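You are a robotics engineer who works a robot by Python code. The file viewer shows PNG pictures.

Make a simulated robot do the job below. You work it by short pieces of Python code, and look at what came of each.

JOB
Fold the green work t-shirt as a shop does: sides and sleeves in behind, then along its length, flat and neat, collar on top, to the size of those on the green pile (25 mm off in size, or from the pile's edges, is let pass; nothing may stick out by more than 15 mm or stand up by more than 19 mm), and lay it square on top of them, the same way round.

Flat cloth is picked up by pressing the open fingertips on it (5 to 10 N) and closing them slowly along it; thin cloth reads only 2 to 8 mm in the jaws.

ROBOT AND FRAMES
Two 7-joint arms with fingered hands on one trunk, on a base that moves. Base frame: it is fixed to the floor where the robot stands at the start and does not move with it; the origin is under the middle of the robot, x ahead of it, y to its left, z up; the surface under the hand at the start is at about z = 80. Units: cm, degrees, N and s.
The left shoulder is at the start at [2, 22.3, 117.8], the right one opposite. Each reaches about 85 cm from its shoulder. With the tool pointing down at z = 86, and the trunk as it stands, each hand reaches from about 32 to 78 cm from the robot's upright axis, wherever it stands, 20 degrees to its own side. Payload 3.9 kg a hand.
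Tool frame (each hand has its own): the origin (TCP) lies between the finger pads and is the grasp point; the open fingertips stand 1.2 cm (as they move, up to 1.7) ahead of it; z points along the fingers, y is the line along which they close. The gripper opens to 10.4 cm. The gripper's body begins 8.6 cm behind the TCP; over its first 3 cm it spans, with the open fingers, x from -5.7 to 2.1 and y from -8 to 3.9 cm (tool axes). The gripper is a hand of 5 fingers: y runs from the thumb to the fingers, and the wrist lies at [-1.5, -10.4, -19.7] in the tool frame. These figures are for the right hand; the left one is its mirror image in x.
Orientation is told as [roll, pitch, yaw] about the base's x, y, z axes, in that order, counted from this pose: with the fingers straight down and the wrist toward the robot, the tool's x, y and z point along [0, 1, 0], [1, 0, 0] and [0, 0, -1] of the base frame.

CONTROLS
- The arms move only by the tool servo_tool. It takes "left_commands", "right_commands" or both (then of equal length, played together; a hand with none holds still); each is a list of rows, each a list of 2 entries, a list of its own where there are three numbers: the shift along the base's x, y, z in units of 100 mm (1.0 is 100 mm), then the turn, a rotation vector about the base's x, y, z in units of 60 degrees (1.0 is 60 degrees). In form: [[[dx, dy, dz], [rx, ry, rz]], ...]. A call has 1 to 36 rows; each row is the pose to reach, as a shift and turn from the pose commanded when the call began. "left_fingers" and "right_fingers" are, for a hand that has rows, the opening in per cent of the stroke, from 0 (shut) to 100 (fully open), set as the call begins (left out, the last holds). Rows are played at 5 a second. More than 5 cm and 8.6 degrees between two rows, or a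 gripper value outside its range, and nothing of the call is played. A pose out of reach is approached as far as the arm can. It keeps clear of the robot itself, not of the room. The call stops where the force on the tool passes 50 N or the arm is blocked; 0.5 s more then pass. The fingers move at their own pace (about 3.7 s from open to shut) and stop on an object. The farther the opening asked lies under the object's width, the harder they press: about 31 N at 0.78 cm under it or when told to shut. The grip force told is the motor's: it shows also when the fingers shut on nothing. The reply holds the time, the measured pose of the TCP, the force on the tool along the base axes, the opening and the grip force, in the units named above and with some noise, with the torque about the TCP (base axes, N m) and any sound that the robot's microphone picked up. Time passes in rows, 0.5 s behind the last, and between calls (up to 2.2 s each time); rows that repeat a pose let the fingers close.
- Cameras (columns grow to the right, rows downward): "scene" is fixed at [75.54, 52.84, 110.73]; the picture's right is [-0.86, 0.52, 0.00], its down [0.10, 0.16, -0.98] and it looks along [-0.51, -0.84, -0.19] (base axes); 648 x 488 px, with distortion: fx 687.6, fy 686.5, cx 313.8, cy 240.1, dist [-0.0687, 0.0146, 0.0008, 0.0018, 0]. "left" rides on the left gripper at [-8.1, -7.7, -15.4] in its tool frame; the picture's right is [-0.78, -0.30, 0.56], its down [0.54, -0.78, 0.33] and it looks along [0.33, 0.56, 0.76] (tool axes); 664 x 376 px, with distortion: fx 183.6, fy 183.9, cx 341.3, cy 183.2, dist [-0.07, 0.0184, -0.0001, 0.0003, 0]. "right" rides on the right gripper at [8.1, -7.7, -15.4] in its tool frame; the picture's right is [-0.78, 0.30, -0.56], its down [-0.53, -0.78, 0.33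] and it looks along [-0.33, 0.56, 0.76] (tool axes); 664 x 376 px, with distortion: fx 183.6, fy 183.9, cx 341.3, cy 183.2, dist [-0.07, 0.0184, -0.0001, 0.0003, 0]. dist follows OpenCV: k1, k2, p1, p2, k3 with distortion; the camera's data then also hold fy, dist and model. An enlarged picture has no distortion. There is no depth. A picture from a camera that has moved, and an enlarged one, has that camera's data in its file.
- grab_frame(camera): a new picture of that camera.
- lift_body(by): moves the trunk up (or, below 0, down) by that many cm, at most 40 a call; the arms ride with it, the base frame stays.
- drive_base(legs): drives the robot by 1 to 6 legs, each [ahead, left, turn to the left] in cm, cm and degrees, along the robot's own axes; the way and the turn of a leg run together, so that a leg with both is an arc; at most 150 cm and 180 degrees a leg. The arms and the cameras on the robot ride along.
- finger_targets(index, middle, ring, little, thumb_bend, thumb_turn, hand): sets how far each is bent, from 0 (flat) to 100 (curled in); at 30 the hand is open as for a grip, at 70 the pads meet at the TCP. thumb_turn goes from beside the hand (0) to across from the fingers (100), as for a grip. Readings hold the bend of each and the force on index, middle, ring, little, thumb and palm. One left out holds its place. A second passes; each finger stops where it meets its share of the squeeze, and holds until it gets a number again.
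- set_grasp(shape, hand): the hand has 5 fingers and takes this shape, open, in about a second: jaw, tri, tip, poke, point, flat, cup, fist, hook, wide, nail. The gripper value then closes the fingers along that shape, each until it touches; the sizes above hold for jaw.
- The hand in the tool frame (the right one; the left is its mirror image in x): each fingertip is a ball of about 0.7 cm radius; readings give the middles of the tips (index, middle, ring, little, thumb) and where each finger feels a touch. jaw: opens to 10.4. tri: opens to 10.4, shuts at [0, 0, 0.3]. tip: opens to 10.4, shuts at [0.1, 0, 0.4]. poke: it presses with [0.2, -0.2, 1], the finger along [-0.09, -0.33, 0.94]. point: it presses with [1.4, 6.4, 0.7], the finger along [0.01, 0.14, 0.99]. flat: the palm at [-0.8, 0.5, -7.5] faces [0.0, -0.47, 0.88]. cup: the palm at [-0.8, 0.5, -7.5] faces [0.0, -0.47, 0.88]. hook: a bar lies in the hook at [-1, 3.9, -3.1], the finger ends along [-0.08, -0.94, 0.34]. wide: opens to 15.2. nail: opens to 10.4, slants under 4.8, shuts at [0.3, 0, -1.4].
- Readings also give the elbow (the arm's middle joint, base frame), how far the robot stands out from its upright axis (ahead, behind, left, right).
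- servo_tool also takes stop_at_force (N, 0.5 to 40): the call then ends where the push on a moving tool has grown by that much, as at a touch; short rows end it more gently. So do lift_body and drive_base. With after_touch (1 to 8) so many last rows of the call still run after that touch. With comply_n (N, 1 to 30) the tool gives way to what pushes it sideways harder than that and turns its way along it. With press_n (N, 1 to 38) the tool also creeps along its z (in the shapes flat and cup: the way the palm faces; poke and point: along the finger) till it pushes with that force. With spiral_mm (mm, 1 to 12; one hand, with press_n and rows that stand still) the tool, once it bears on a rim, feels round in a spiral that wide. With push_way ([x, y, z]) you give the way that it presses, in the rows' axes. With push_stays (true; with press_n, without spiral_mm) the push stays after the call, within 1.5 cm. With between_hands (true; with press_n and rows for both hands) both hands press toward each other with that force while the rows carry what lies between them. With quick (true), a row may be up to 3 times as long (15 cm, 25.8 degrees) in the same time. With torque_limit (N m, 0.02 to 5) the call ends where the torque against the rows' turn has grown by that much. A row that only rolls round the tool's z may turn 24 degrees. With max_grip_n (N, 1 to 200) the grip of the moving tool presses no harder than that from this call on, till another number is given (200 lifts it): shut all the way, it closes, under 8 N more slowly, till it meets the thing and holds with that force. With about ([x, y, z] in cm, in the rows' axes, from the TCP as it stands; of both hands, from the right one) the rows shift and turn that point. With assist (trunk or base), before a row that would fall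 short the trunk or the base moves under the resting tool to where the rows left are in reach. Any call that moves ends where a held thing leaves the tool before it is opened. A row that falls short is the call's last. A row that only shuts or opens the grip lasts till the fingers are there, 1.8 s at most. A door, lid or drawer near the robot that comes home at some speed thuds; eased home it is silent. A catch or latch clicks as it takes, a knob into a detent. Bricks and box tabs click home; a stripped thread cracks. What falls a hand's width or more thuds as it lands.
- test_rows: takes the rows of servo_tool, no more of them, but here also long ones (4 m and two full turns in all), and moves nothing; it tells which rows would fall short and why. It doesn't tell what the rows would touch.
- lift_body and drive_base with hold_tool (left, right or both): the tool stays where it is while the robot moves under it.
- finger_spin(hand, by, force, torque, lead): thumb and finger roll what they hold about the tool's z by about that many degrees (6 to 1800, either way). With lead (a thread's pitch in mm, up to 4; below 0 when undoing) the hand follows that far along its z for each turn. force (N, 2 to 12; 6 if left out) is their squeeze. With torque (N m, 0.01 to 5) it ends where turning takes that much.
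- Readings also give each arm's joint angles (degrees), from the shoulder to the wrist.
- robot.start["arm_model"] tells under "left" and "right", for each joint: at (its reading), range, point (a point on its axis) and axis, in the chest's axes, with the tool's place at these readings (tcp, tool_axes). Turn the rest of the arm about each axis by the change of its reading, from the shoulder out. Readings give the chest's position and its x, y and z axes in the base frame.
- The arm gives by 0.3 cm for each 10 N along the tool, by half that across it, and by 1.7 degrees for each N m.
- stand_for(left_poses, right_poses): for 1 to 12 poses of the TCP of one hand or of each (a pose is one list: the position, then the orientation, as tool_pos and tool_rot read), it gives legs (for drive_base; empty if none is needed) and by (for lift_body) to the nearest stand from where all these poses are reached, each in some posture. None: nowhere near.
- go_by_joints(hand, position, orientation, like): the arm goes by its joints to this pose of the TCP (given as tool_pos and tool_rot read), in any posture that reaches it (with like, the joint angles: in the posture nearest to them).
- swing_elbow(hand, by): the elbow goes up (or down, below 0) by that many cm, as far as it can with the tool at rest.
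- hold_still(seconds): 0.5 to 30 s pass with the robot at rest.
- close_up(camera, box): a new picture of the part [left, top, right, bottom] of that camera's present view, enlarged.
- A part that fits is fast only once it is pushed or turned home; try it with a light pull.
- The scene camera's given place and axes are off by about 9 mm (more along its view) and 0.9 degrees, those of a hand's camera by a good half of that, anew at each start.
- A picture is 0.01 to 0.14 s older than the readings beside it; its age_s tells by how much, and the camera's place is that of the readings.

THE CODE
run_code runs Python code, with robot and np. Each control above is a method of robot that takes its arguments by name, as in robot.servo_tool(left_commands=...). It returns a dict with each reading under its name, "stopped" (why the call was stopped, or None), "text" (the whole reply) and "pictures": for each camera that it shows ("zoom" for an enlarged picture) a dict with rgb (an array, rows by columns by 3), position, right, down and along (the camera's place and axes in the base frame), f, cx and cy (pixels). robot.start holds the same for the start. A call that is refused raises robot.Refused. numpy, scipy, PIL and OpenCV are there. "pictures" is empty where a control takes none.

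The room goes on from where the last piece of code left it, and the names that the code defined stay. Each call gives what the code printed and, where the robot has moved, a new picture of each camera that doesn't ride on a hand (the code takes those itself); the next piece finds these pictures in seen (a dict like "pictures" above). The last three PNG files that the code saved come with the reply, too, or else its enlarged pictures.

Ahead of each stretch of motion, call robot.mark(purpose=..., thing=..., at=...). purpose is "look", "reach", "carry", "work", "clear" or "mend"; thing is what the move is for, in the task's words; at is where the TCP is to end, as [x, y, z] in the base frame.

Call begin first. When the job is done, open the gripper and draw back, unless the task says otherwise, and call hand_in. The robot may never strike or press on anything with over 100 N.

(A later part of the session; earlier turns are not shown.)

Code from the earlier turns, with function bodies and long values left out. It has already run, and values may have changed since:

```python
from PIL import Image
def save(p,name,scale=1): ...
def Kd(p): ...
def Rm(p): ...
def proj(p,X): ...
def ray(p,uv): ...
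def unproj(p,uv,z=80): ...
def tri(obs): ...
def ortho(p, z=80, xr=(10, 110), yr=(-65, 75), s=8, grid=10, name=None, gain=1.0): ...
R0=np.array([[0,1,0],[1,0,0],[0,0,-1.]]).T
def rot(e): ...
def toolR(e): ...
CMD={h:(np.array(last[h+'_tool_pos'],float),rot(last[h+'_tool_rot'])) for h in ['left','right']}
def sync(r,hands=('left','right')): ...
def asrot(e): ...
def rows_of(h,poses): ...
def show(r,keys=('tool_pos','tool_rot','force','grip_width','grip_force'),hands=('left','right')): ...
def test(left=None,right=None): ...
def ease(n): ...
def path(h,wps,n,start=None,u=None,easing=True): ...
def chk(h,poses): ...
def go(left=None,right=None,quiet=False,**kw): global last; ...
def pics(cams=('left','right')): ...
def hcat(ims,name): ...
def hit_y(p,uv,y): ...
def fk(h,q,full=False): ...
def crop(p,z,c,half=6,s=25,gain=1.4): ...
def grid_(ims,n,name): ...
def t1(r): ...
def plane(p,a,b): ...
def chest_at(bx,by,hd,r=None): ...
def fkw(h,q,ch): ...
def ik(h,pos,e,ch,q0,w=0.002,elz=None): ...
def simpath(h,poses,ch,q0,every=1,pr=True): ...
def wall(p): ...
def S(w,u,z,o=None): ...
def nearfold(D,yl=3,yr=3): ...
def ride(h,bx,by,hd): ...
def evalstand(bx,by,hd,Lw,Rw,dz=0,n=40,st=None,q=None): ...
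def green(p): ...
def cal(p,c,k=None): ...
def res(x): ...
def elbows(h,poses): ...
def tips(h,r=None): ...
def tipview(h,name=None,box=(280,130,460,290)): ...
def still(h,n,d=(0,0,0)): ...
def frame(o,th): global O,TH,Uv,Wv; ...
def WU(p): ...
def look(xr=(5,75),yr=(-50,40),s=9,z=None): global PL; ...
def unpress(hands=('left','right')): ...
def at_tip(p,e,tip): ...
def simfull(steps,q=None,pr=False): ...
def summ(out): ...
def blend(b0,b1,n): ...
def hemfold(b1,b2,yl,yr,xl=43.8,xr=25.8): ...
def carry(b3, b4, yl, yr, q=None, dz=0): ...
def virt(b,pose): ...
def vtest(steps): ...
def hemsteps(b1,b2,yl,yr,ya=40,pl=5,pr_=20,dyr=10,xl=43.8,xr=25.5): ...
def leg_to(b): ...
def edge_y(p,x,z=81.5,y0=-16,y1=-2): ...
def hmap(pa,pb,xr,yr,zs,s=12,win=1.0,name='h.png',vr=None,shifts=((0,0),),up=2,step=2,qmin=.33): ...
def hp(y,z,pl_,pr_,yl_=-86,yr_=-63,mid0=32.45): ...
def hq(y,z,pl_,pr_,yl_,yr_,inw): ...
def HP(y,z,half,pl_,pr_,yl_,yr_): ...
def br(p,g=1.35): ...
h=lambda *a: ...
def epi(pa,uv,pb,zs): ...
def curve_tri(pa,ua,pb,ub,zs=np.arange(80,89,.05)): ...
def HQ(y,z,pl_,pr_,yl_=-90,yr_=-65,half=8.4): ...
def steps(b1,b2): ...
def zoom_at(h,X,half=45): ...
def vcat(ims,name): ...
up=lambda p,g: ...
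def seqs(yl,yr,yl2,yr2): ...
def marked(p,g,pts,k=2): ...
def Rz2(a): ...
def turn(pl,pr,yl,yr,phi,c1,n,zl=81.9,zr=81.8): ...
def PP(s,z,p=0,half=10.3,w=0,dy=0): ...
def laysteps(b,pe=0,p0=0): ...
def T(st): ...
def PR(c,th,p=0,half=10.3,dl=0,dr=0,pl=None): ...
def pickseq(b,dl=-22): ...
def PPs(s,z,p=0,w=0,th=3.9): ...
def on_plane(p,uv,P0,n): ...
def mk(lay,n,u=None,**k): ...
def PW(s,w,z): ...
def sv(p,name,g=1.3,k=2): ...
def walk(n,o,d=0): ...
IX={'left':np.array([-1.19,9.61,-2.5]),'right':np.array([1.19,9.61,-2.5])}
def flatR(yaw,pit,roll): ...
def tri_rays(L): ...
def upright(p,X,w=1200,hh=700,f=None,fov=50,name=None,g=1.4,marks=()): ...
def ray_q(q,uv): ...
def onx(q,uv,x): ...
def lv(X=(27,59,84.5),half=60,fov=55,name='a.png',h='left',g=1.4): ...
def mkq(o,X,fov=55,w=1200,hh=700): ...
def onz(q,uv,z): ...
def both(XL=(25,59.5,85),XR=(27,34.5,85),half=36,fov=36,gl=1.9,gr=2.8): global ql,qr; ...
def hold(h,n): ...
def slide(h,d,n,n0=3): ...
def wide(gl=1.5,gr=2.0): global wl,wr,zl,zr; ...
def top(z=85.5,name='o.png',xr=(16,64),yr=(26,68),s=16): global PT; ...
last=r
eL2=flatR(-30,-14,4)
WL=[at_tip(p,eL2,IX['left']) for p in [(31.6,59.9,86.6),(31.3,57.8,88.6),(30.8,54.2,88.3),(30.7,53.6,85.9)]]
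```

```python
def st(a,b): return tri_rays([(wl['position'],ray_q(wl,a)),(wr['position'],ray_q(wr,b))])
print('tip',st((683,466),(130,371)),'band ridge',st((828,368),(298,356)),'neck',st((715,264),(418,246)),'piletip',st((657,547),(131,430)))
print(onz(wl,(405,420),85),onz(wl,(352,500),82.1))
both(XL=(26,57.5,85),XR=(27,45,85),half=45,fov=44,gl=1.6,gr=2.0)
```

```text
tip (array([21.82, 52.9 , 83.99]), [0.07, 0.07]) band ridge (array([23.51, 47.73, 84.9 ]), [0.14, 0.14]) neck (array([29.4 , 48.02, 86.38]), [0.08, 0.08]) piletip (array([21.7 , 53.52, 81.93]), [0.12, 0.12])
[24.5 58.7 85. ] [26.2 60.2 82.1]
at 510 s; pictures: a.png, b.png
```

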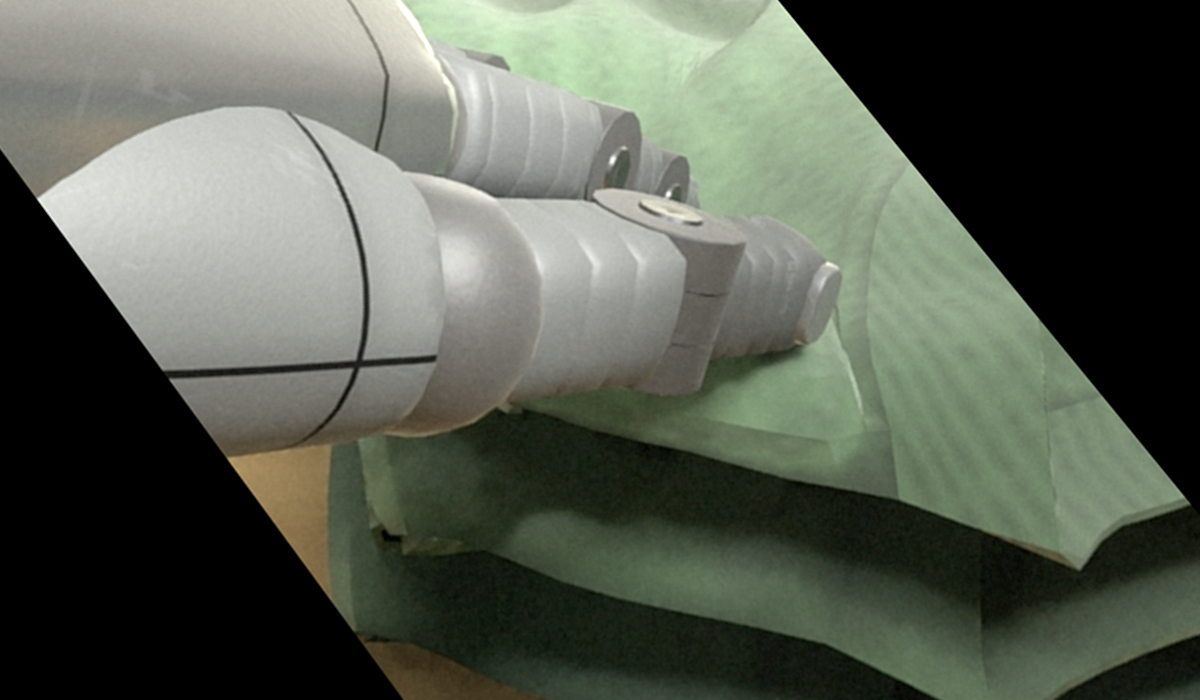

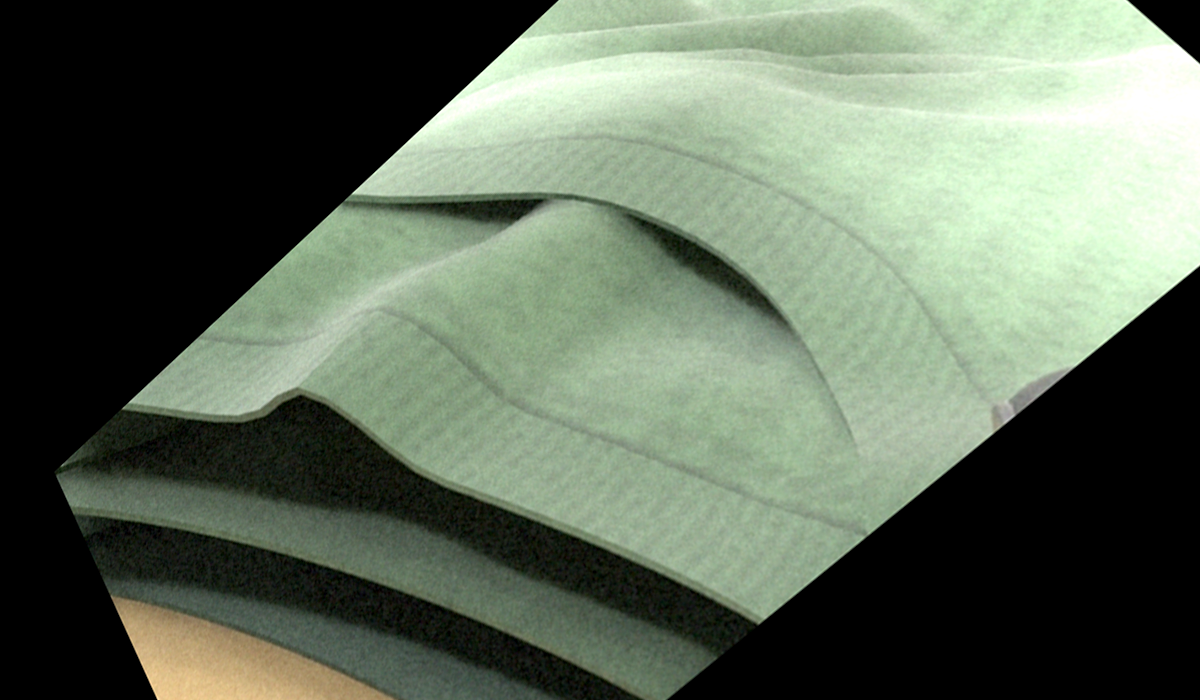

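```python
t0=tips('left')[0]
eL3=flatR(-30,-20,6)
s0=at_tip(t0,eL3,IX['left']); s1=at_tip(t0+[-0.2,1.4,0],eL3,IX['left'])
P=path('left',[s0],4)+path('left',[s1],6,start=s0)
r=go(left=P,press_n=4,push_way=[0,0,-1])
print(tips('left').round(1),r['left_finger forces'])
wide()
```

```text
t 512.4 stopped None
  left {'tool_pos': [23.86, 62.99, 79.76], 'tool_rot': [6.1, -19.4, -31.4], 'force': [0.0, -1.1, 1.6], 'grip_width': 0.0, 'grip_force': 0.0}
  right {'tool_pos': [25.07, 31.08, 80.86], 'tool_rot': [-4.2, -14.5, 35.0], 'force': [0.5, -0.6, 2.9], 'grip_width': 0.0, 'grip_force': 0.2}
[[30.2 57.3 85.2]
 [32.3 58.9 85.2]
 [32.5 61.2 85.5]
 [31.2 64.3 85.8]
 [24.8 57.  85.7]] [0.0, 0.1, 0.1, 0.1, 0.0, 0.0]
at 513 s; pictures: scene, a.png, b.png
```

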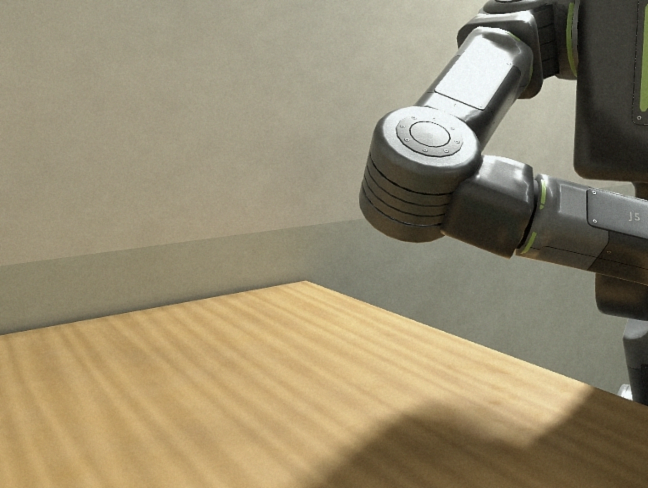

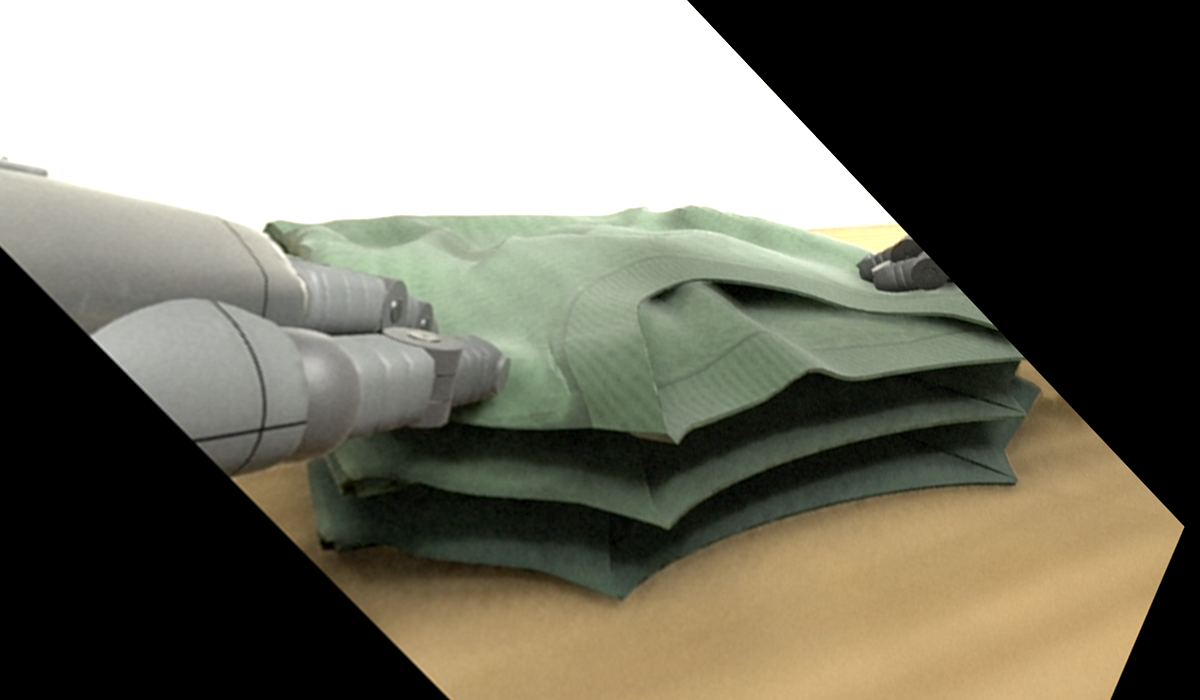

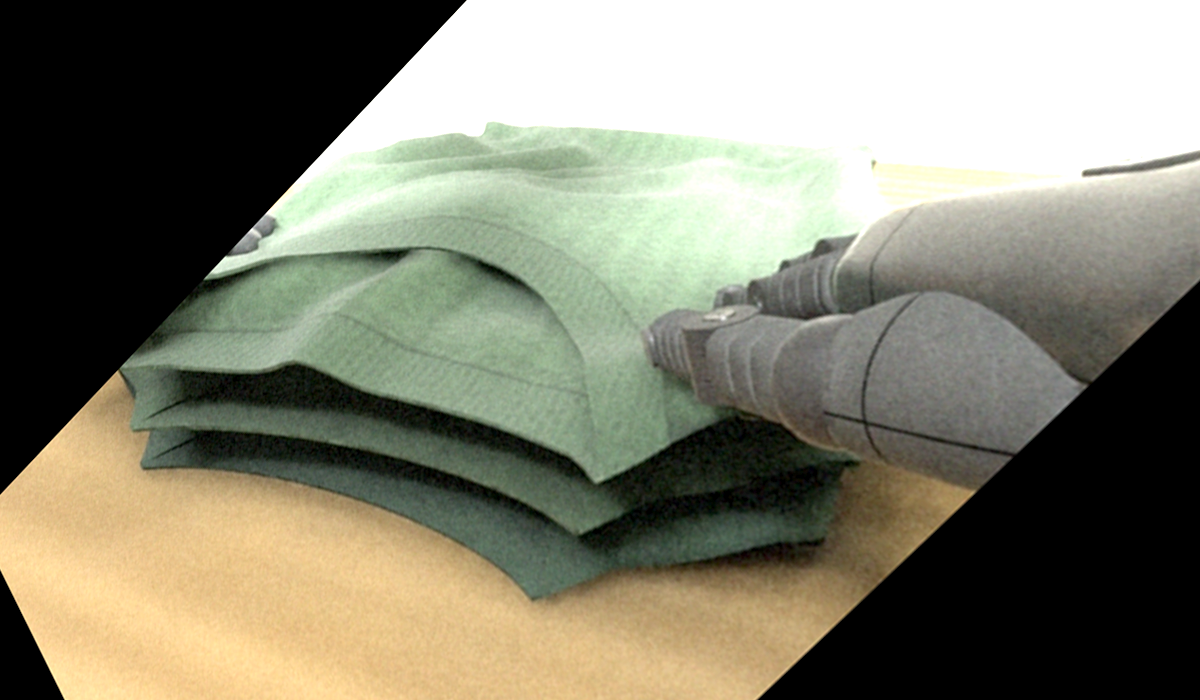

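```python
print(last['right_fingertips'],last['right_bend'])
unpress()
V2L=(np.array([36.,66,99.5]),(0,0,-14)); V2R=(np.array([38.,28.6,99.5]),(0,0,22))
PLl=path('left',[(CMD['left'][0]+[0,0,4],CMD['left'][1]),V2L],14,u=[0,.25,1]);PRr=path('right',[(CMD['right'][0]+[0,0,4],CMD['right'][1]),V2R],14,u=[0,.25,1])
robot.mark(purpose='reach',thing='green work t-shirt',at=V2L[0].tolist())
r=go(left=PLl,right=PRr)
if r['stopped']:
    r=go(left=path('left',[V2L],11),right=path('right',[V2R],11))
top()
```

```text
[[1.18, 9.65, -2.28], [-1.09, 10.63, -1.94], [-3.43, 9.75, -2.38], [-5.47, 7.58, -3.74], [3.98, 5.68, -4.67]] [0.0, 0.0, 0.0, 0.0, 70.0, 0.0]
t 516.1 stopped None
  left {'tool_pos': [36.1, 66.02, 99.52], 'tool_rot': [0.1, 0.1, -14.1], 'force': [-0.4, 0.1, -0.7], 'grip_width': 0.0, 'grip_force': 0.0}
  right {'tool_pos': [38.01, 28.61, 99.57], 'tool_rot': [0.1, 0.3, 22.2], 'force': [0.2, -0.2, 0.5], 'grip_width': 9.6, 'grip_force': 0.0}
at 516 s; pictures: scene, o.png
```

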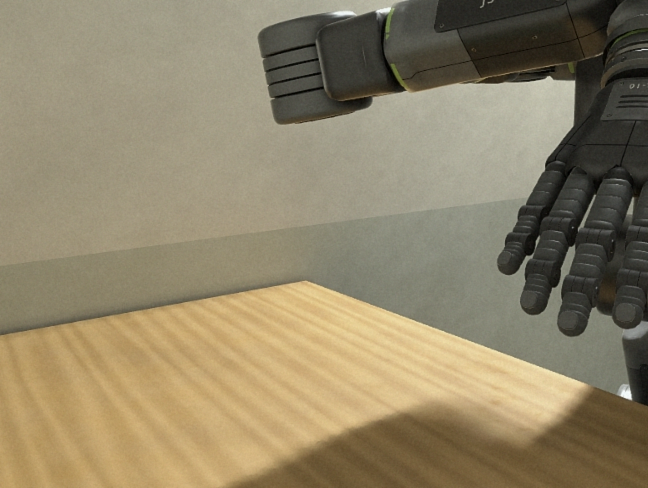

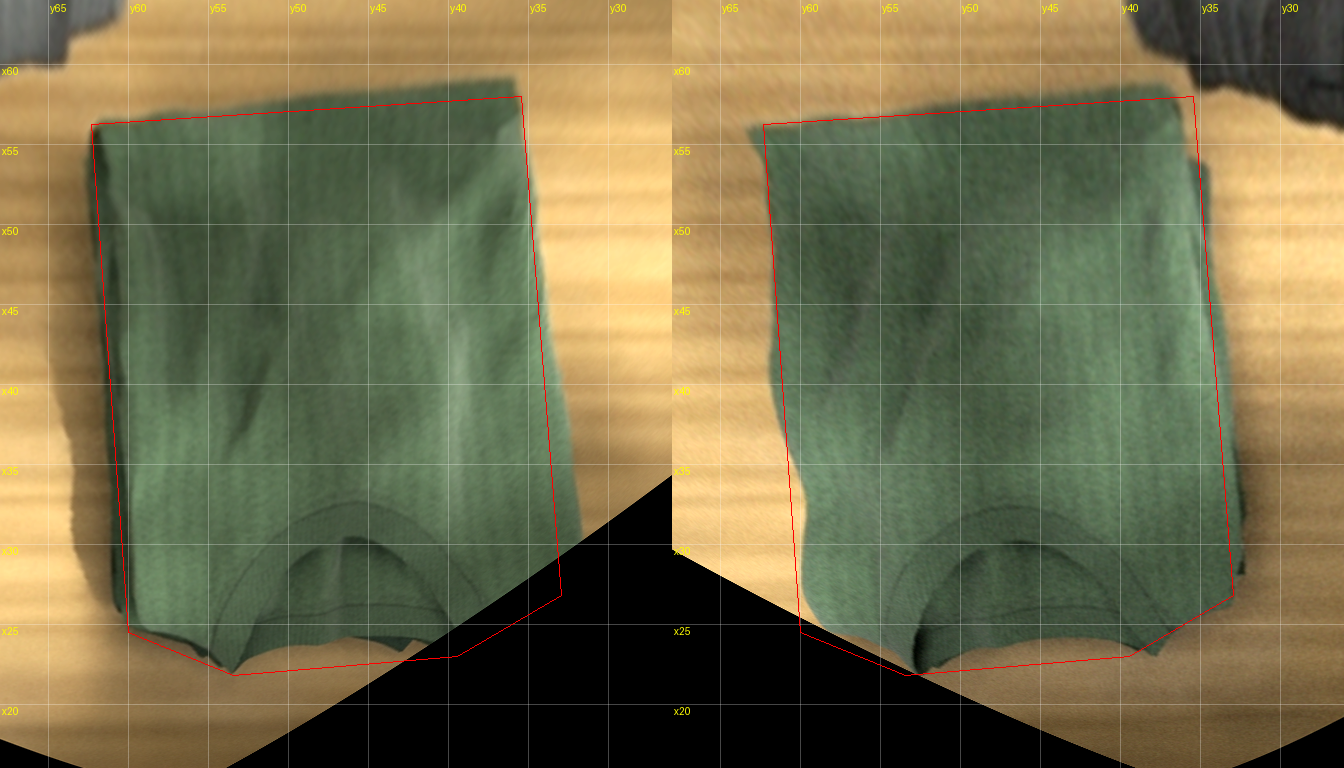

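```python
def avgz(h,X,half,n=3):
    ps=[zoom_at(h,X,half=half) for i in range(n)]
    p=dict(ps[0]);p['rgb']=np.mean([q['rgb'].astype(float) for q in ps],0).round().astype(np.uint8);return p
def heights(name='h.png'):
    global ZA,ZB,ZZ,QQ
    out=[]
    for xr,xc in (((40,60),49),((21,42),32)):
        ZA=avgz('left',(xc,47,85.5),85 if xc>40 else 130);ZB=avgz('right',(xc,47,85.5),85 if xc>40 else 130)
        nm='h%d.png'%len(out)
        Z,Q=hmap(ZA,ZB,xr,(31,64),np.arange(83.5,88.6,0.1),s=10,win=1.6,name=nm,vr=(84,88),up=2)
        out.append((Z,Q,ZA,ZB))
    return out
HH=heights()
```

```text
at 516 s; pictures: h0.png, h1.png
```

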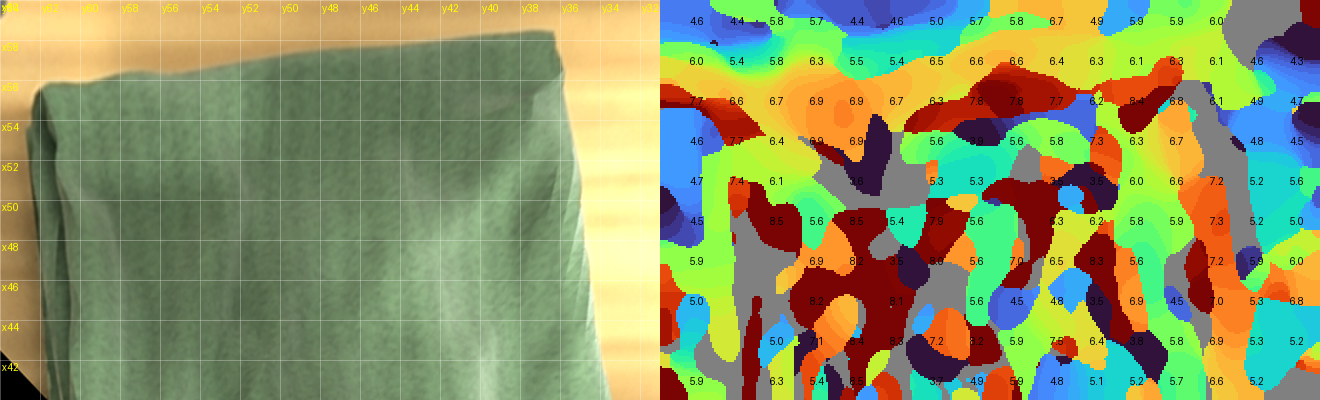

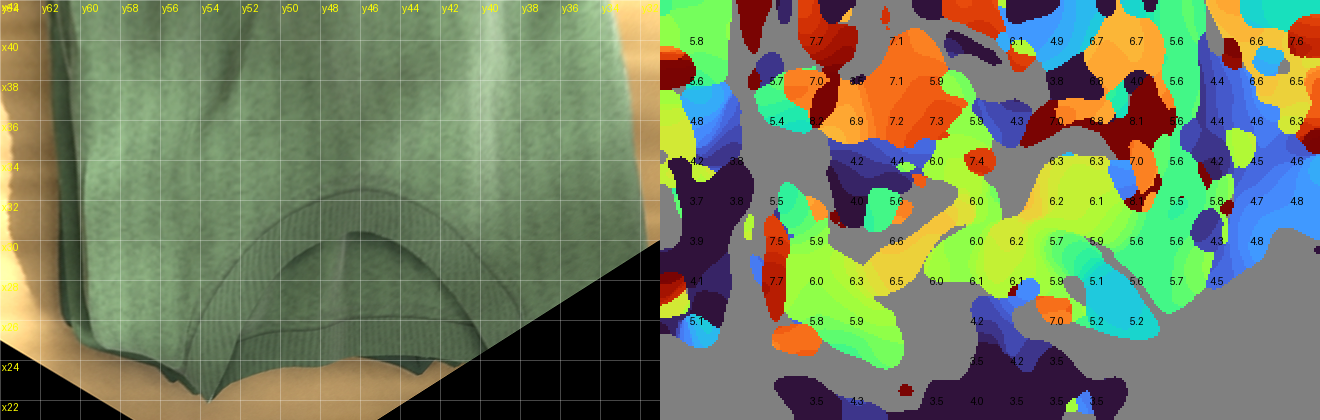

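```python
for k,(xr) in enumerate(((40,58),(25,42))):
    A_,B_=HH[k][2],HH[k][3]
    res=[]
    for sh in range(-4,5):
        Z,Q=hmap(A_,B_,xr,(37,59),np.arange(84,88.1,0.1),s=12,win=2.0,name='t.png',shifts=((sh,0),),up=1)
        res.append((sh,round(float(Q.mean()),3)))
    print(res)
import os; os.remove('t.png')
```

```text
[(-4, 0.321), (-3, 0.406), (-2, 0.455), (-1, 0.422), (0, 0.35), (1, 0.303), (2, 0.289), (3, 0.294), (4, 0.306)]
[(-4, 0.358), (-3, 0.448), (-2, 0.457), (-1, 0.38), (0, 0.297), (1, 0.258), (2, 0.252), (3, 0.27), (4, 0.292)]
at 516 s; pictures: none, as the robot has not moved
```

```python
for k,(xr) in enumerate(((40,60),(21,42))):
    A_,B_=HH[k][2],HH[k][3]
    Z,Q=hmap(A_,B_,xr,(31,64),np.arange(83.8,88.4,0.1),s=12,win=1.7,name='h%d.png'%k,shifts=((-2,0),(-3,0)),up=2,vr=(84,88))
```

```text
at 516 s; pictures: h0.png, h1.png
```

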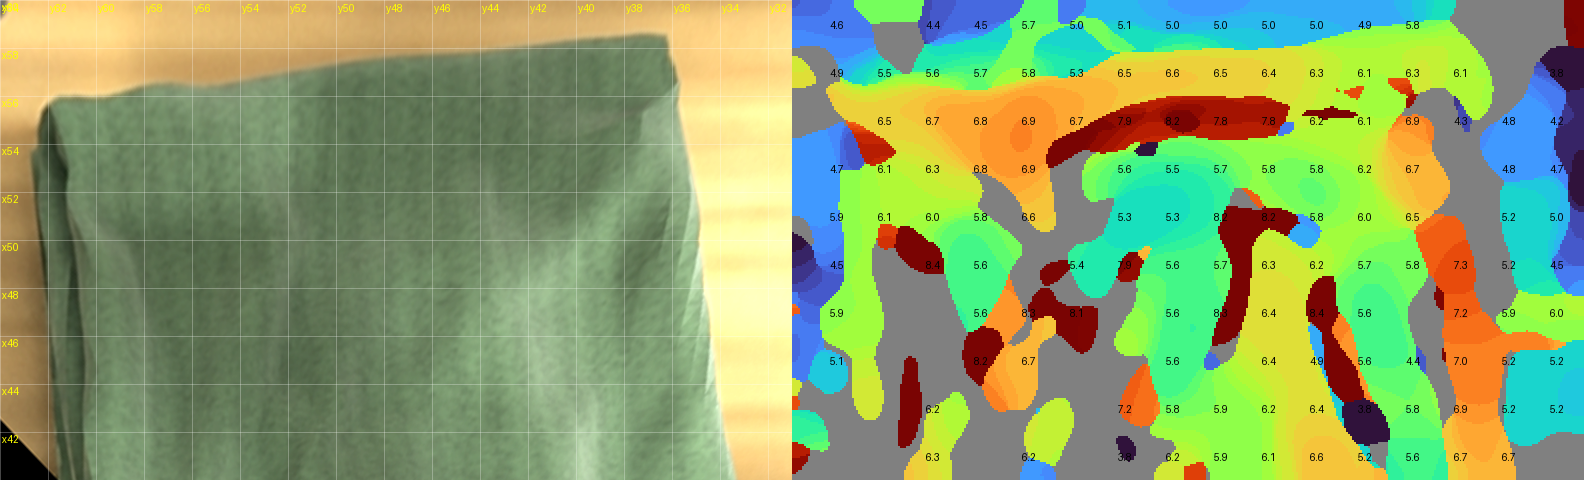

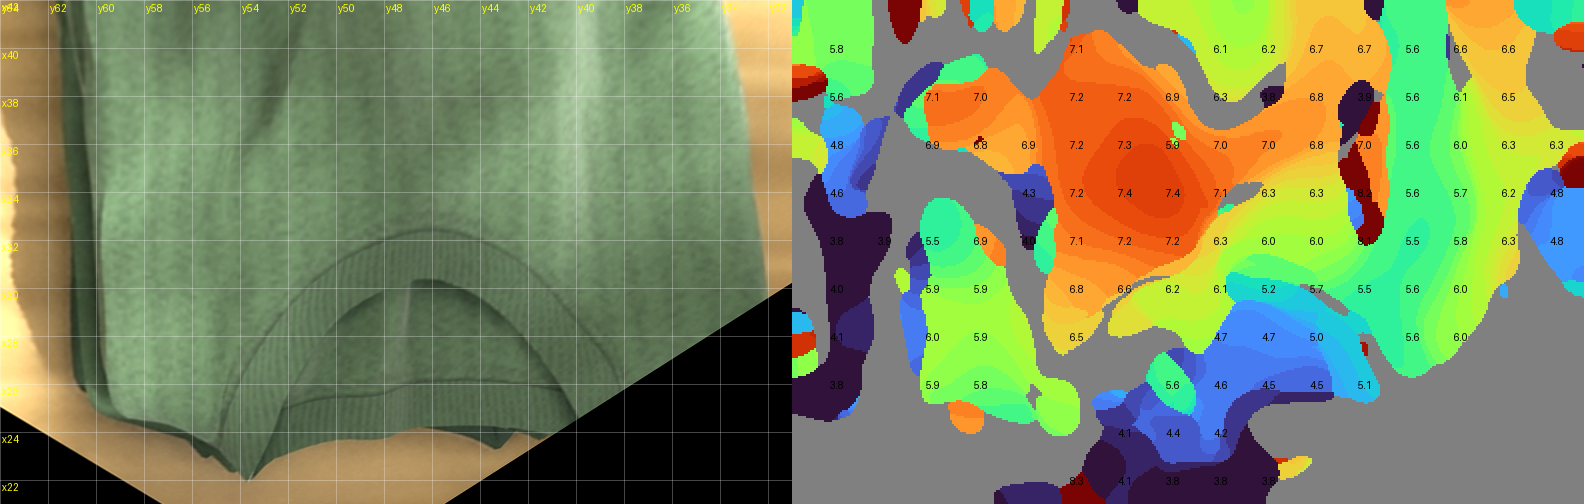

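```python
eLp=flatR(-30,-24,1); eRp=flatR(38,-24,-1)
SL=[(54.6,54),(46,53.2),(37,48.6)]; SR=[(55.6,46.8),(51,41),(42.5,42.6)]
def pose(h,xy,z): return at_tip((xy[0],xy[1],z),eLp if h=='left' else eRp,IX[h])
for h,S in (('left',SL),('right',SR)):
    for s in S:
        p,e=pose(h,s,85.5);R=e.as_matrix()@R0
        cam=p+R@np.array([-8.1 if h=='left' else 8.1,-7.7,-15.4])
        print(h,(p+np.array(last[h+'_fingertips'])@R.T).round(1).tolist(),'cam',cam.round(1))
PLl=path('left',[pose('left',SL[0],90),pose('left',SL[0],85.3)],14)+[pose('left',SL[1],85.3),pose('left',SL[2],85.3)]
PRr=path('right',[pose('right',SR[0],90),pose('right',SR[0],85.3)],14)+[pose('right',SR[1],85.3),pose('right',SR[2],85.3)]
print(test(left=PLl,right=PRr)['text'][:700]); elbows('left',PLl); elbows('right',PRr);
```

```text
left [[54.7, 54.0, 85.4], [56.6, 55.6, 84.9], [57.0, 57.7, 85.4], [55.9, 60.9, 85.4], [49.2, 53.7, 85.9]] cam [32.9 58.5 90.1]
left [[46.1, 53.2, 85.4], [48.0, 54.8, 84.9], [48.4, 56.9, 85.4], [47.3, 60.1, 85.4], [40.6, 52.9, 85.9]] cam [24.3 57.7 90.1]
left [[37.1, 48.6, 85.4], [39.0, 50.2, 84.9], [39.4, 52.3, 85.4], [38.3, 55.5, 85.4], [31.6, 48.3, 85.9]] cam [15.3 53.1 90.1]
right [[55.6, 46.8, 85.5], [57.8, 45.7, 85.5], [58.6, 43.3, 85.5], [57.8, 40.1, 85.9], [50.4, 46.2, 85.8]] cam [34.7 39.3 90.1]
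right [[51.0, 41.0, 85.5], [53.2, 39.9, 85.5], [54.0, 37.5, 85.5], [53.2, 34.3, 85.9], [45.8, 40.4, 85.8]] cam [30.1 33.5 90.1]
right [[42.5, 42.6, 85.5], [44.7, 41.5, 85.5], [45.5, 39.1, 85.5], [44.7, 35.9, 85.9], [37.3, 42.0, 85.8]] cam [21.6 35.1 90.1]
every row is in reach
left fingertips at the last pose, as now bent (base frame): [[37.0, 48.6, 85.2], [39.0, 50.1, 84.8], [39.4, 52.3, 85.2], [38.3, 55.5, 85.3], [31.7, 48.3, 85.7]]
right fingertips at the last pose, as now bent (base frame): [[42.5, 42.7, 85.4], [44.8, 41.6, 85.3], [45.4, 39.3, 85.4], [44.8, 36.0, 85.8], [37.2, 42.2, 85.8]]
left err 0.00 min wall 110.7 min elbow z 99.4 end elbow [-12.5  59.  101. ] q [ 14.  55. -30.  89. 114. -36. -73.]
right err 0.00 min wall 50.2 min elbow z 100.9 end elbow [ 34.7  -2.3 100.9] q [  57.   10. -102.   94.  -10.  -72.   94.]
at 516 s; pictures: scene
```

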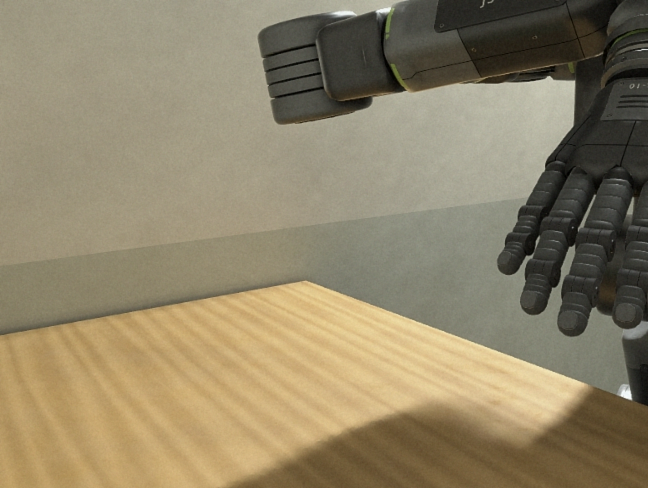

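```python
eLp=flatR(-30,-22.5,1); eRp=flatR(38,-22.5,-1)
PLl=path('left',[pose('left',SL[0],91),pose('left',SL[0],86.2)],15,u=[0,.66,1]);PRr=path('right',[pose('right',SR[0],91),pose('right',SR[0],86.2)],15,u=[0,.66,1])
robot.mark(purpose='work',thing='green work t-shirt',at=PLl[-1][0].round(1).tolist())
r=go(left=PLl,right=PRr)
assert not r['stopped']
r=go(left=hold('left',7),right=hold('right',7),press_n=12,push_way=[0,0,-1])
print(tips('left').round(1).tolist(),r['left_finger forces'],r['left_ft_torque']);print(tips('right').round(1).tolist(),r['right_finger forces'],r['right_ft_torque'])
P_=pics(); hcat([Image.fromarray((P_[c]['rgb']*1.3).clip(0,255).astype(np.uint8)) for c in P_],'g.png')
```

```text
t 520.2 stopped None
  left {'tool_pos': [48.39, 59.13, 80.33], 'tool_rot': [1.4, -22.5, -30.7], 'force': [-0.3, -0.4, 0.1], 'grip_width': 0.0, 'grip_force': 0.0}
  right {'tool_pos': [50.17, 40.98, 80.31], 'tool_rot': [-1.2, -21.9, 38.4], 'force': [0.6, -0.8, 0.6], 'grip_width': 9.6, 'grip_force': 0.0}
t 522.1 stopped None
  left {'tool_pos': [48.45, 59.06, 78.99], 'tool_rot': [1.3, -23.7, -30.6], 'force': [-1.5, 0.0, 9.0], 'grip_width': 0.0, 'grip_force': 0.0}
  right {'tool_pos': [50.13, 41.03, 79.0], 'tool_rot': [-1.2, -22.9, 38.4], 'force': [0.9, -1.4, 8.3], 'grip_width': 0.0, 'grip_force': 0.1}
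[[54.6, 53.9, 85.2], [56.7, 55.4, 85.3], [56.9, 57.8, 85.3], [55.9, 61.0, 85.3], [49.2, 53.8, 85.5]] [0.1, 0.0, 0.1, 0.0, 0.1, 0.1] [-0.42, -0.46, -0.08]
[[55.7, 46.9, 85.0], [57.9, 45.9, 85.1], [58.3, 43.5, 85.1], [57.8, 40.2, 85.5], [50.2, 46.5, 85.4]] [0.0, 0.0, 0.0, 0.0, 0.0, 0.1] [0.32, -0.24, 0.07]
at 523 s; pictures: scene, g.png
```

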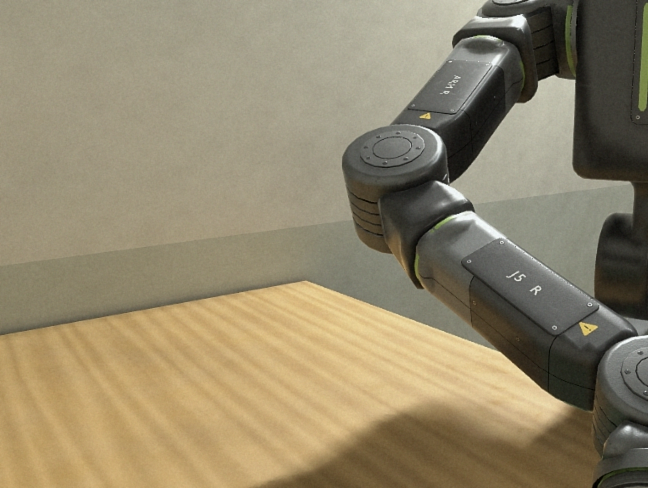

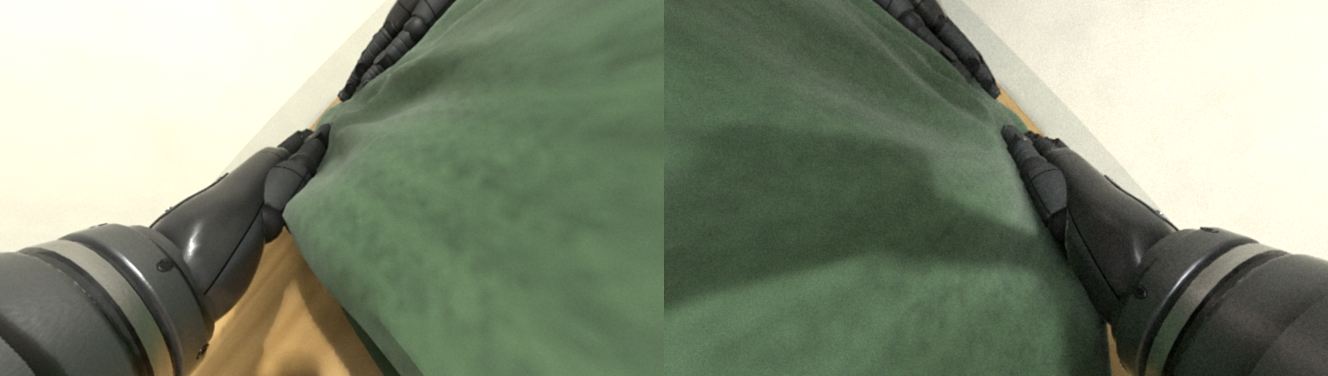

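```python
def pat(sl,sr,zup=89.2,zdn=86.0,n=11,F=13,rows=7):
    L=R_=None
    if sl is not None:
        t=tips('left')[0]; L=path('left',[pose('left',t,zup-.8),pose('left',(t[:2]+np.array(sl))/2,zup),pose('left',sl,zup-.8),pose('left',sl,zdn)],n,u=[0,.27,.5,.73,1])
    if sr is not None:
        t=tips('right')[0]; R_=path('right',[pose('right',t,zup-.8),pose('right',(t[:2]+np.array(sr))/2,zup),pose('right',sr,zup-.8),pose('right',sr,zdn)],n,u=[0,.27,.5,.73,1])
    robot.mark(purpose='work',thing='green work t-shirt',at=(L or R_)[-1][0].round(1).tolist())
    r=go(left=L,right=R_,quiet=True)
    if r['stopped']:
        print('stopped',r['stopped']); return r
    r=go(left=hold('left',rows) if L else None,right=hold('right',rows) if R_ else None,press_n=F,push_way=[0,0,-1])
    for h in ('left','right'):
        F_=np.array(r[h+'_force']);M=np.array(r[h+'_ft_torque'])
        if F_[2]>3: print(h,tips(h)[:,2].round(1),'cop',(np.array(r[h+'_tool_pos'][:2])+100*np.array([-M[1],M[0]])/F_[2]).round(1))
    return r
r=pat(SL[1],SR[1])
if not r['stopped']: r=pat(SL[2],SR[2])
```

```text
t 528.7 stopped None
  left {'tool_pos': [39.87, 58.25, 79.09], 'tool_rot': [1.4, -23.3, -30.2], 'force': [0.0, -0.4, 12.0], 'grip_width': 9.6, 'grip_force': 0.1}
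  right {'tool_pos': [45.59, 35.21, 79.17], 'tool_rot': [-0.9, -23.6, 38.3], 'force': [2.6, 0.9, 12.3], 'grip_width': 0.0, 'grip_force': 0.0}
left [85.2 85.2 85.3 85.6 85.6] cop [47.3 54.9]
right [85.4 85.3 85.3 85.5 85.7] cop [49.6 39. ]
t 533.9 stopped None
  left {'tool_pos': [30.71, 53.62, 79.29], 'tool_rot': [1.1, -22.4, -30.7], 'force': [-1.0, -0.7, 11.9], 'grip_width': 0.0, 'grip_force': 0.0}
  right {'tool_pos': [36.99, 36.63, 79.31], 'tool_rot': [-0.9, -22.7, 38.4], 'force': [2.7, -0.2, 12.2], 'grip_width': 9.6, 'grip_force': 0.0}
left [85.3 85.2 85.3 85.6 85.7] cop [38.8 49.8]
right [85.3 85.3 85.3 85.6 85.8] cop [41.4 41.1]
at 534 s; pictures: scene
```

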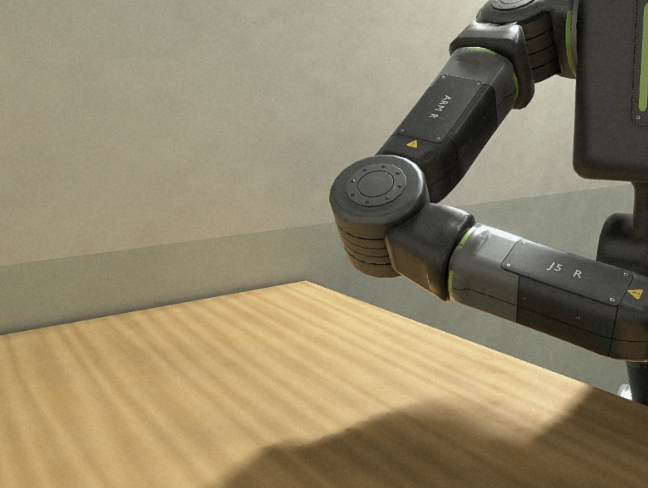

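```python
V3L=(np.array([35.,66,99.5]),(0,0,-18)); V3R=(np.array([37.,28.6,99.5]),(0,0,27))
def lift_view(VL_=V3L,VR_=V3R):
    PLl=path('left',[(CMD['left'][0]+[0,0,4.5],CMD['left'][1]),VL_],14,u=[0,.25,1]);PRr=path('right',[(CMD['right'][0]+[0,0,4.5],CMD['right'][1]),VR_],14,u=[0,.25,1])
    robot.mark(purpose='clear',thing='green work t-shirt',at=VL_[0].tolist())
    r=go(left=PLl,right=PRr)
    if r['stopped']: r=go(left=path('left',[VL_],11),right=path('right',[VR_],11))
lift_view()
def heights():
    out=[]
    for k,(xr,xc,hf) in enumerate((((40,60),49,85),((21,42),32,130))):
        A_=avgz('left',(xc,47,85.5),hf);B_=avgz('right',(xc,47,85.5),hf)
        res=[]
        for sh in range(-4,4):
            Z,Q=hmap(A_,B_,(max(xr[0],25),min(xr[1],56)),(37,59),np.arange(84,88.1,0.1),s=12,win=2.0,name='h%d.png'%k,shifts=((sh,0),),up=1)
            res.append((float(Q.mean()),sh))
        res.sort(reverse=True);print(res[:3])
        Z,Q=hmap(A_,B_,xr,(31,64),np.arange(83.8,87.9,0.1),s=12,win=1.7,name='h%d.png'%k,shifts=((res[0][1],0),(res[1][1],0)),up=2,vr=(84,88))
        out.append((Z,Q,A_,B_))
    return out
top(); HH=heights()
```

```text
t 537.7 stopped None
  left {'tool_pos': [34.97, 66.13, 98.54], 'tool_rot': [-0.5, 2.0, -18.0], 'force': [-0.2, -0.7, -0.2], 'grip_width': 9.6, 'grip_force': 0.1}
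  right {'tool_pos': [36.96, 28.44, 98.61], 'tool_rot': [-0.4, 2.1, 27.5], 'force': [0.6, -0.7, 0.2], 'grip_width': 0.0, 'grip_force': 0.1}
[(0.501958429813385, -2), (0.4978199303150177, -3), (0.4182344973087311, -1)]
[(0.47536608576774597, -3), (0.4732227921485901, -2), (0.3926771283149719, -1)]
at 538 s; pictures: scene, o.png, h0.png, h1.png
```

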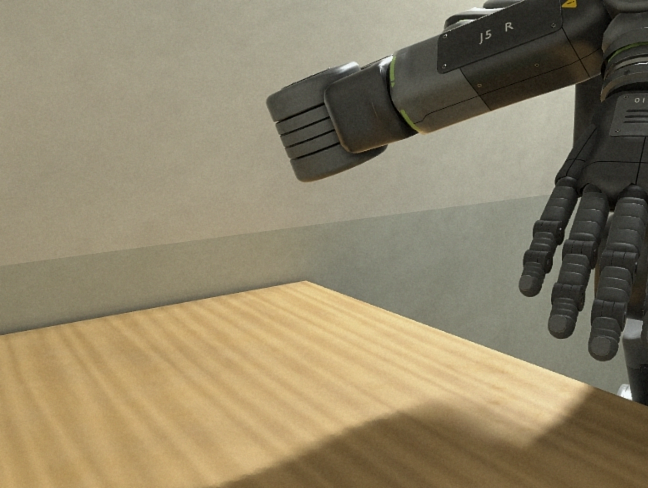

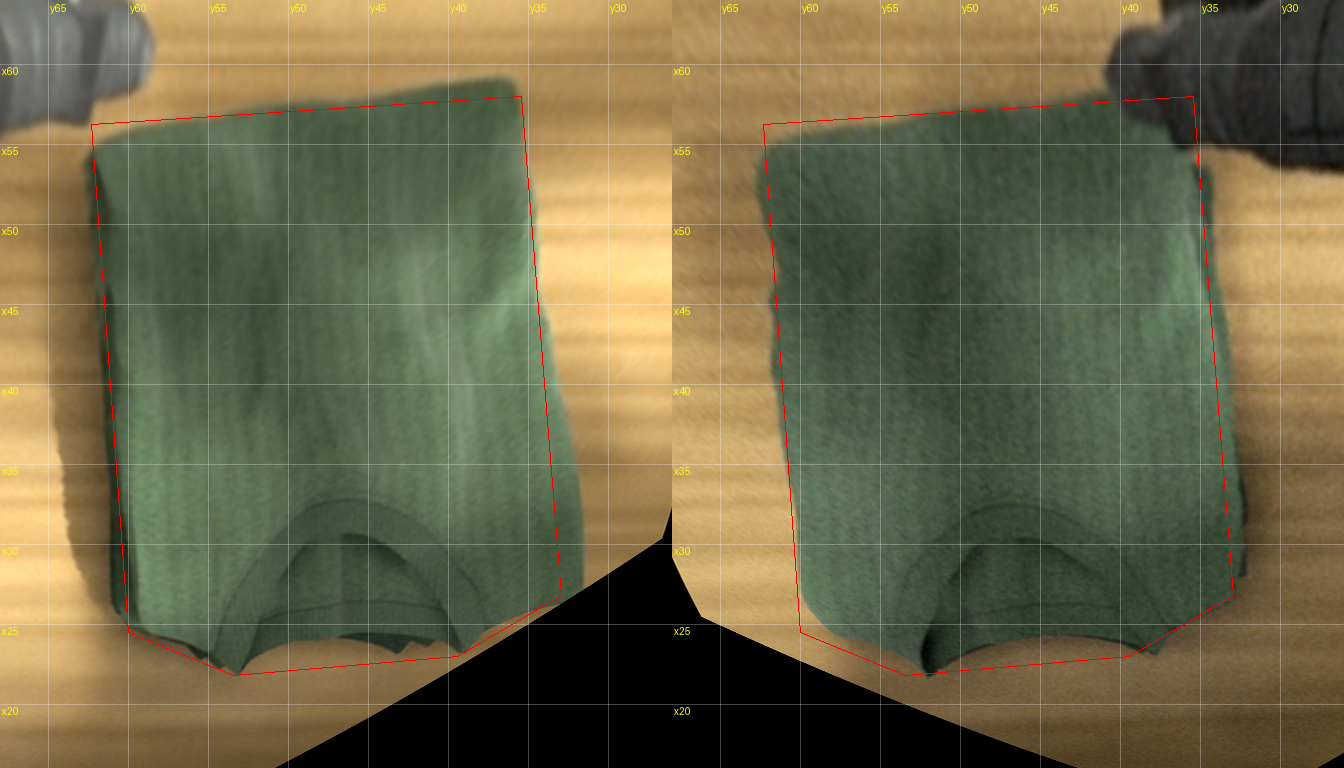

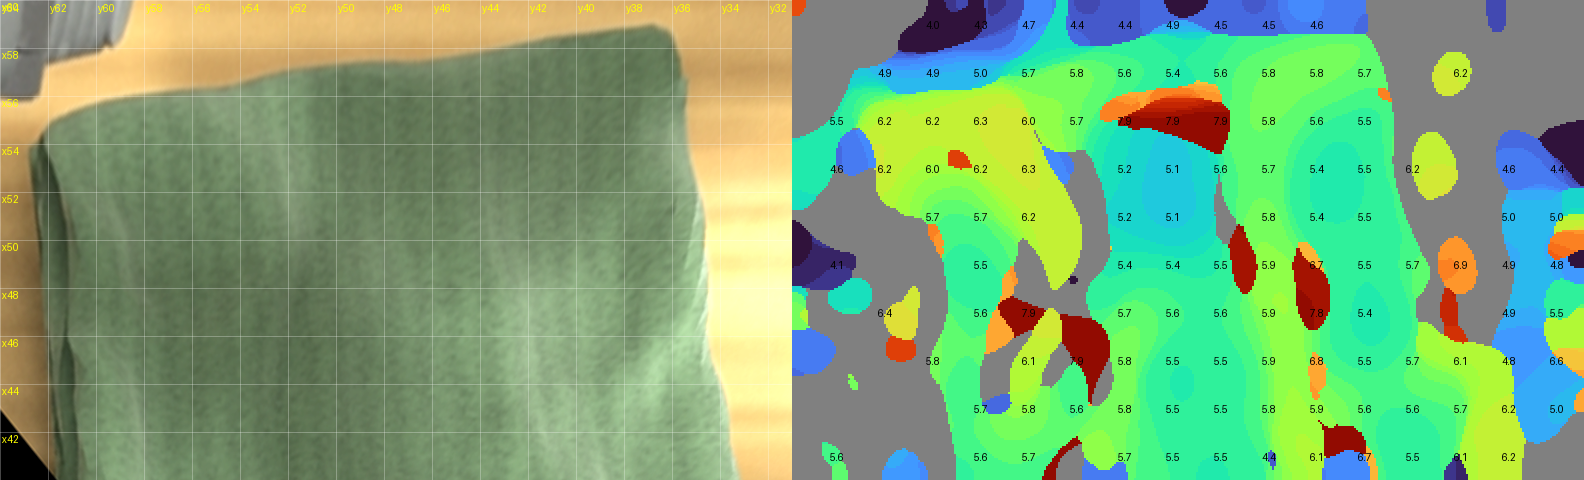

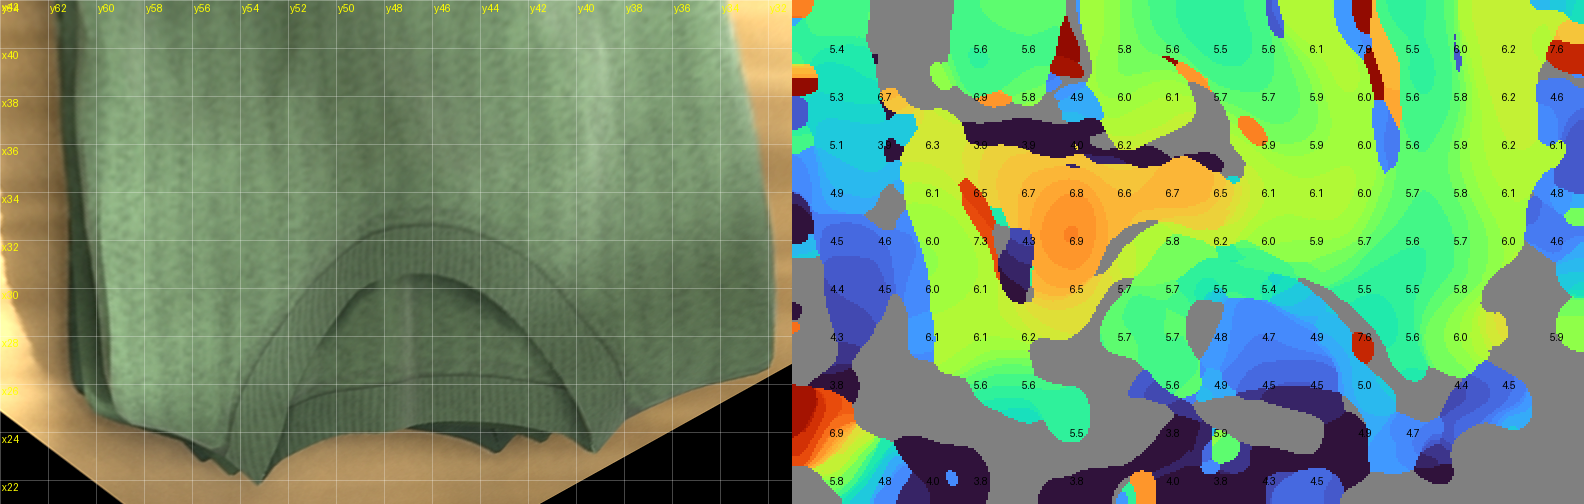

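```python
sync(last)
a_l,a_r=(52.6,53.0),(39.5,38.4)
PLl=path('left',[pose('left',a_l,91),pose('left',a_l,85.9)],15,u=[0,.66,1]);PRr=path('right',[pose('right',a_r,91),pose('right',a_r,85.9)],15,u=[0,.66,1])
print(test(left=PLl+[pose('left',(31.2,50.8),85.3)],right=PRr+[pose('right',(33.5,44),85.3)])['text'][:300])
robot.mark(purpose='work',thing='green work t-shirt',at=PLl[-1][0].round(1).tolist())
r=go(left=PLl,right=PRr)
assert not r['stopped']
r=go(left=hold('left',8),right=hold('right',8),press_n=15,push_way=[0,0,-1])
print(tips('left').round(1).tolist());print(tips('right').round(1).tolist())
```

```text
every row is in reach
left fingertips at the last pose, as now bent (base frame): [[31.2, 50.8, 85.3], [33.3, 52.2, 85.2], [33.6, 54.6, 85.3], [32.5, 57.7, 85.7], [25.9, 50.6, 85.8]]
right fingertips at the last pose, as now bent (base frame): [[33.6, 44.0, 85.2], [35.9, 42.9, 85.1], [36.4, 40.7, 85
t 541.2 stopped None
  left {'tool_pos': [46.32, 58.07, 80.03], 'tool_rot': [1.1, -22.5, -30.5], 'force': [-0.1, 0.0, 0.2], 'grip_width': 9.6, 'grip_force': 0.1}
  right {'tool_pos': [34.09, 32.54, 79.92], 'tool_rot': [-1.0, -22.4, 38.1], 'force': [0.6, -0.5, 1.2], 'grip_width': 0.0, 'grip_force': 0.1}
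t 543.4 stopped None
  left {'tool_pos': [46.43, 58.0, 78.94], 'tool_rot': [1.6, -24.5, -30.6], 'force': [-2.3, 0.2, 13.1], 'grip_width': 0.0, 'grip_force': 0.1}
  right {'tool_pos': [34.16, 32.68, 78.98], 'tool_rot': [-0.7, -24.5, 37.9], 'force': [1.4, -1.0, 14.2], 'grip_width': 0.0, 'grip_force': 0.0}
[[52.5, 53.1, 85.4], [54.6, 54.4, 85.3], [54.9, 56.8, 85.3], [53.7, 59.9, 85.4], [47.1, 52.6, 85.5]]
[[39.5, 38.4, 85.3], [41.9, 37.3, 85.3], [42.4, 34.9, 85.4], [41.7, 31.6, 85.5], [34.2, 37.8, 85.7]]
at 544 s; pictures: scene
```

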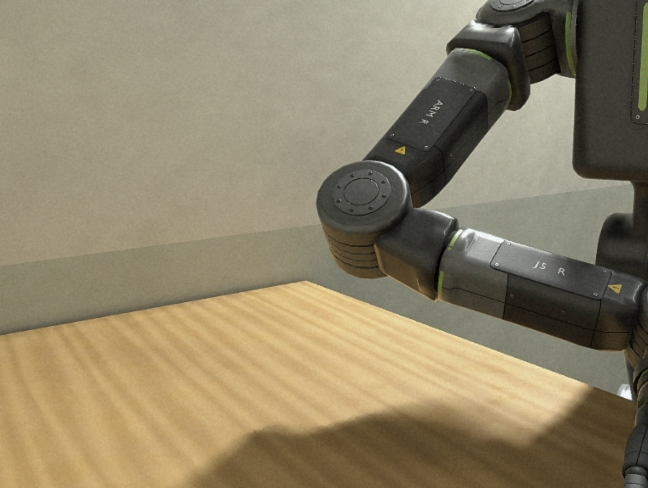

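```python
r=pat((31.2,50.7),(33.6,44.0),zup=90.2,zdn=86.9,n=14,F=15,rows=8)
print(tips('left').round(1).tolist());print(tips('right').round(1).tolist())
wide()
```

```text
Traceback (most recent call last):
  File "code203", line 1, in <module>
    r=pat((31.2,50.7),(33.6,44.0),zup=90.2,zdn=86.9,n=14,F=15,rows=8)
  File "code200", line 8, in pat
    r=go(left=L,right=R_,quiet=True)
  File "code5", line 29, in go
    r=robot.servo_tool(**kw); last=r; LOG.append(r['text'])
Refused: row 7 steps farther than a row can; nothing moved
at 544 s; pictures: scene
```

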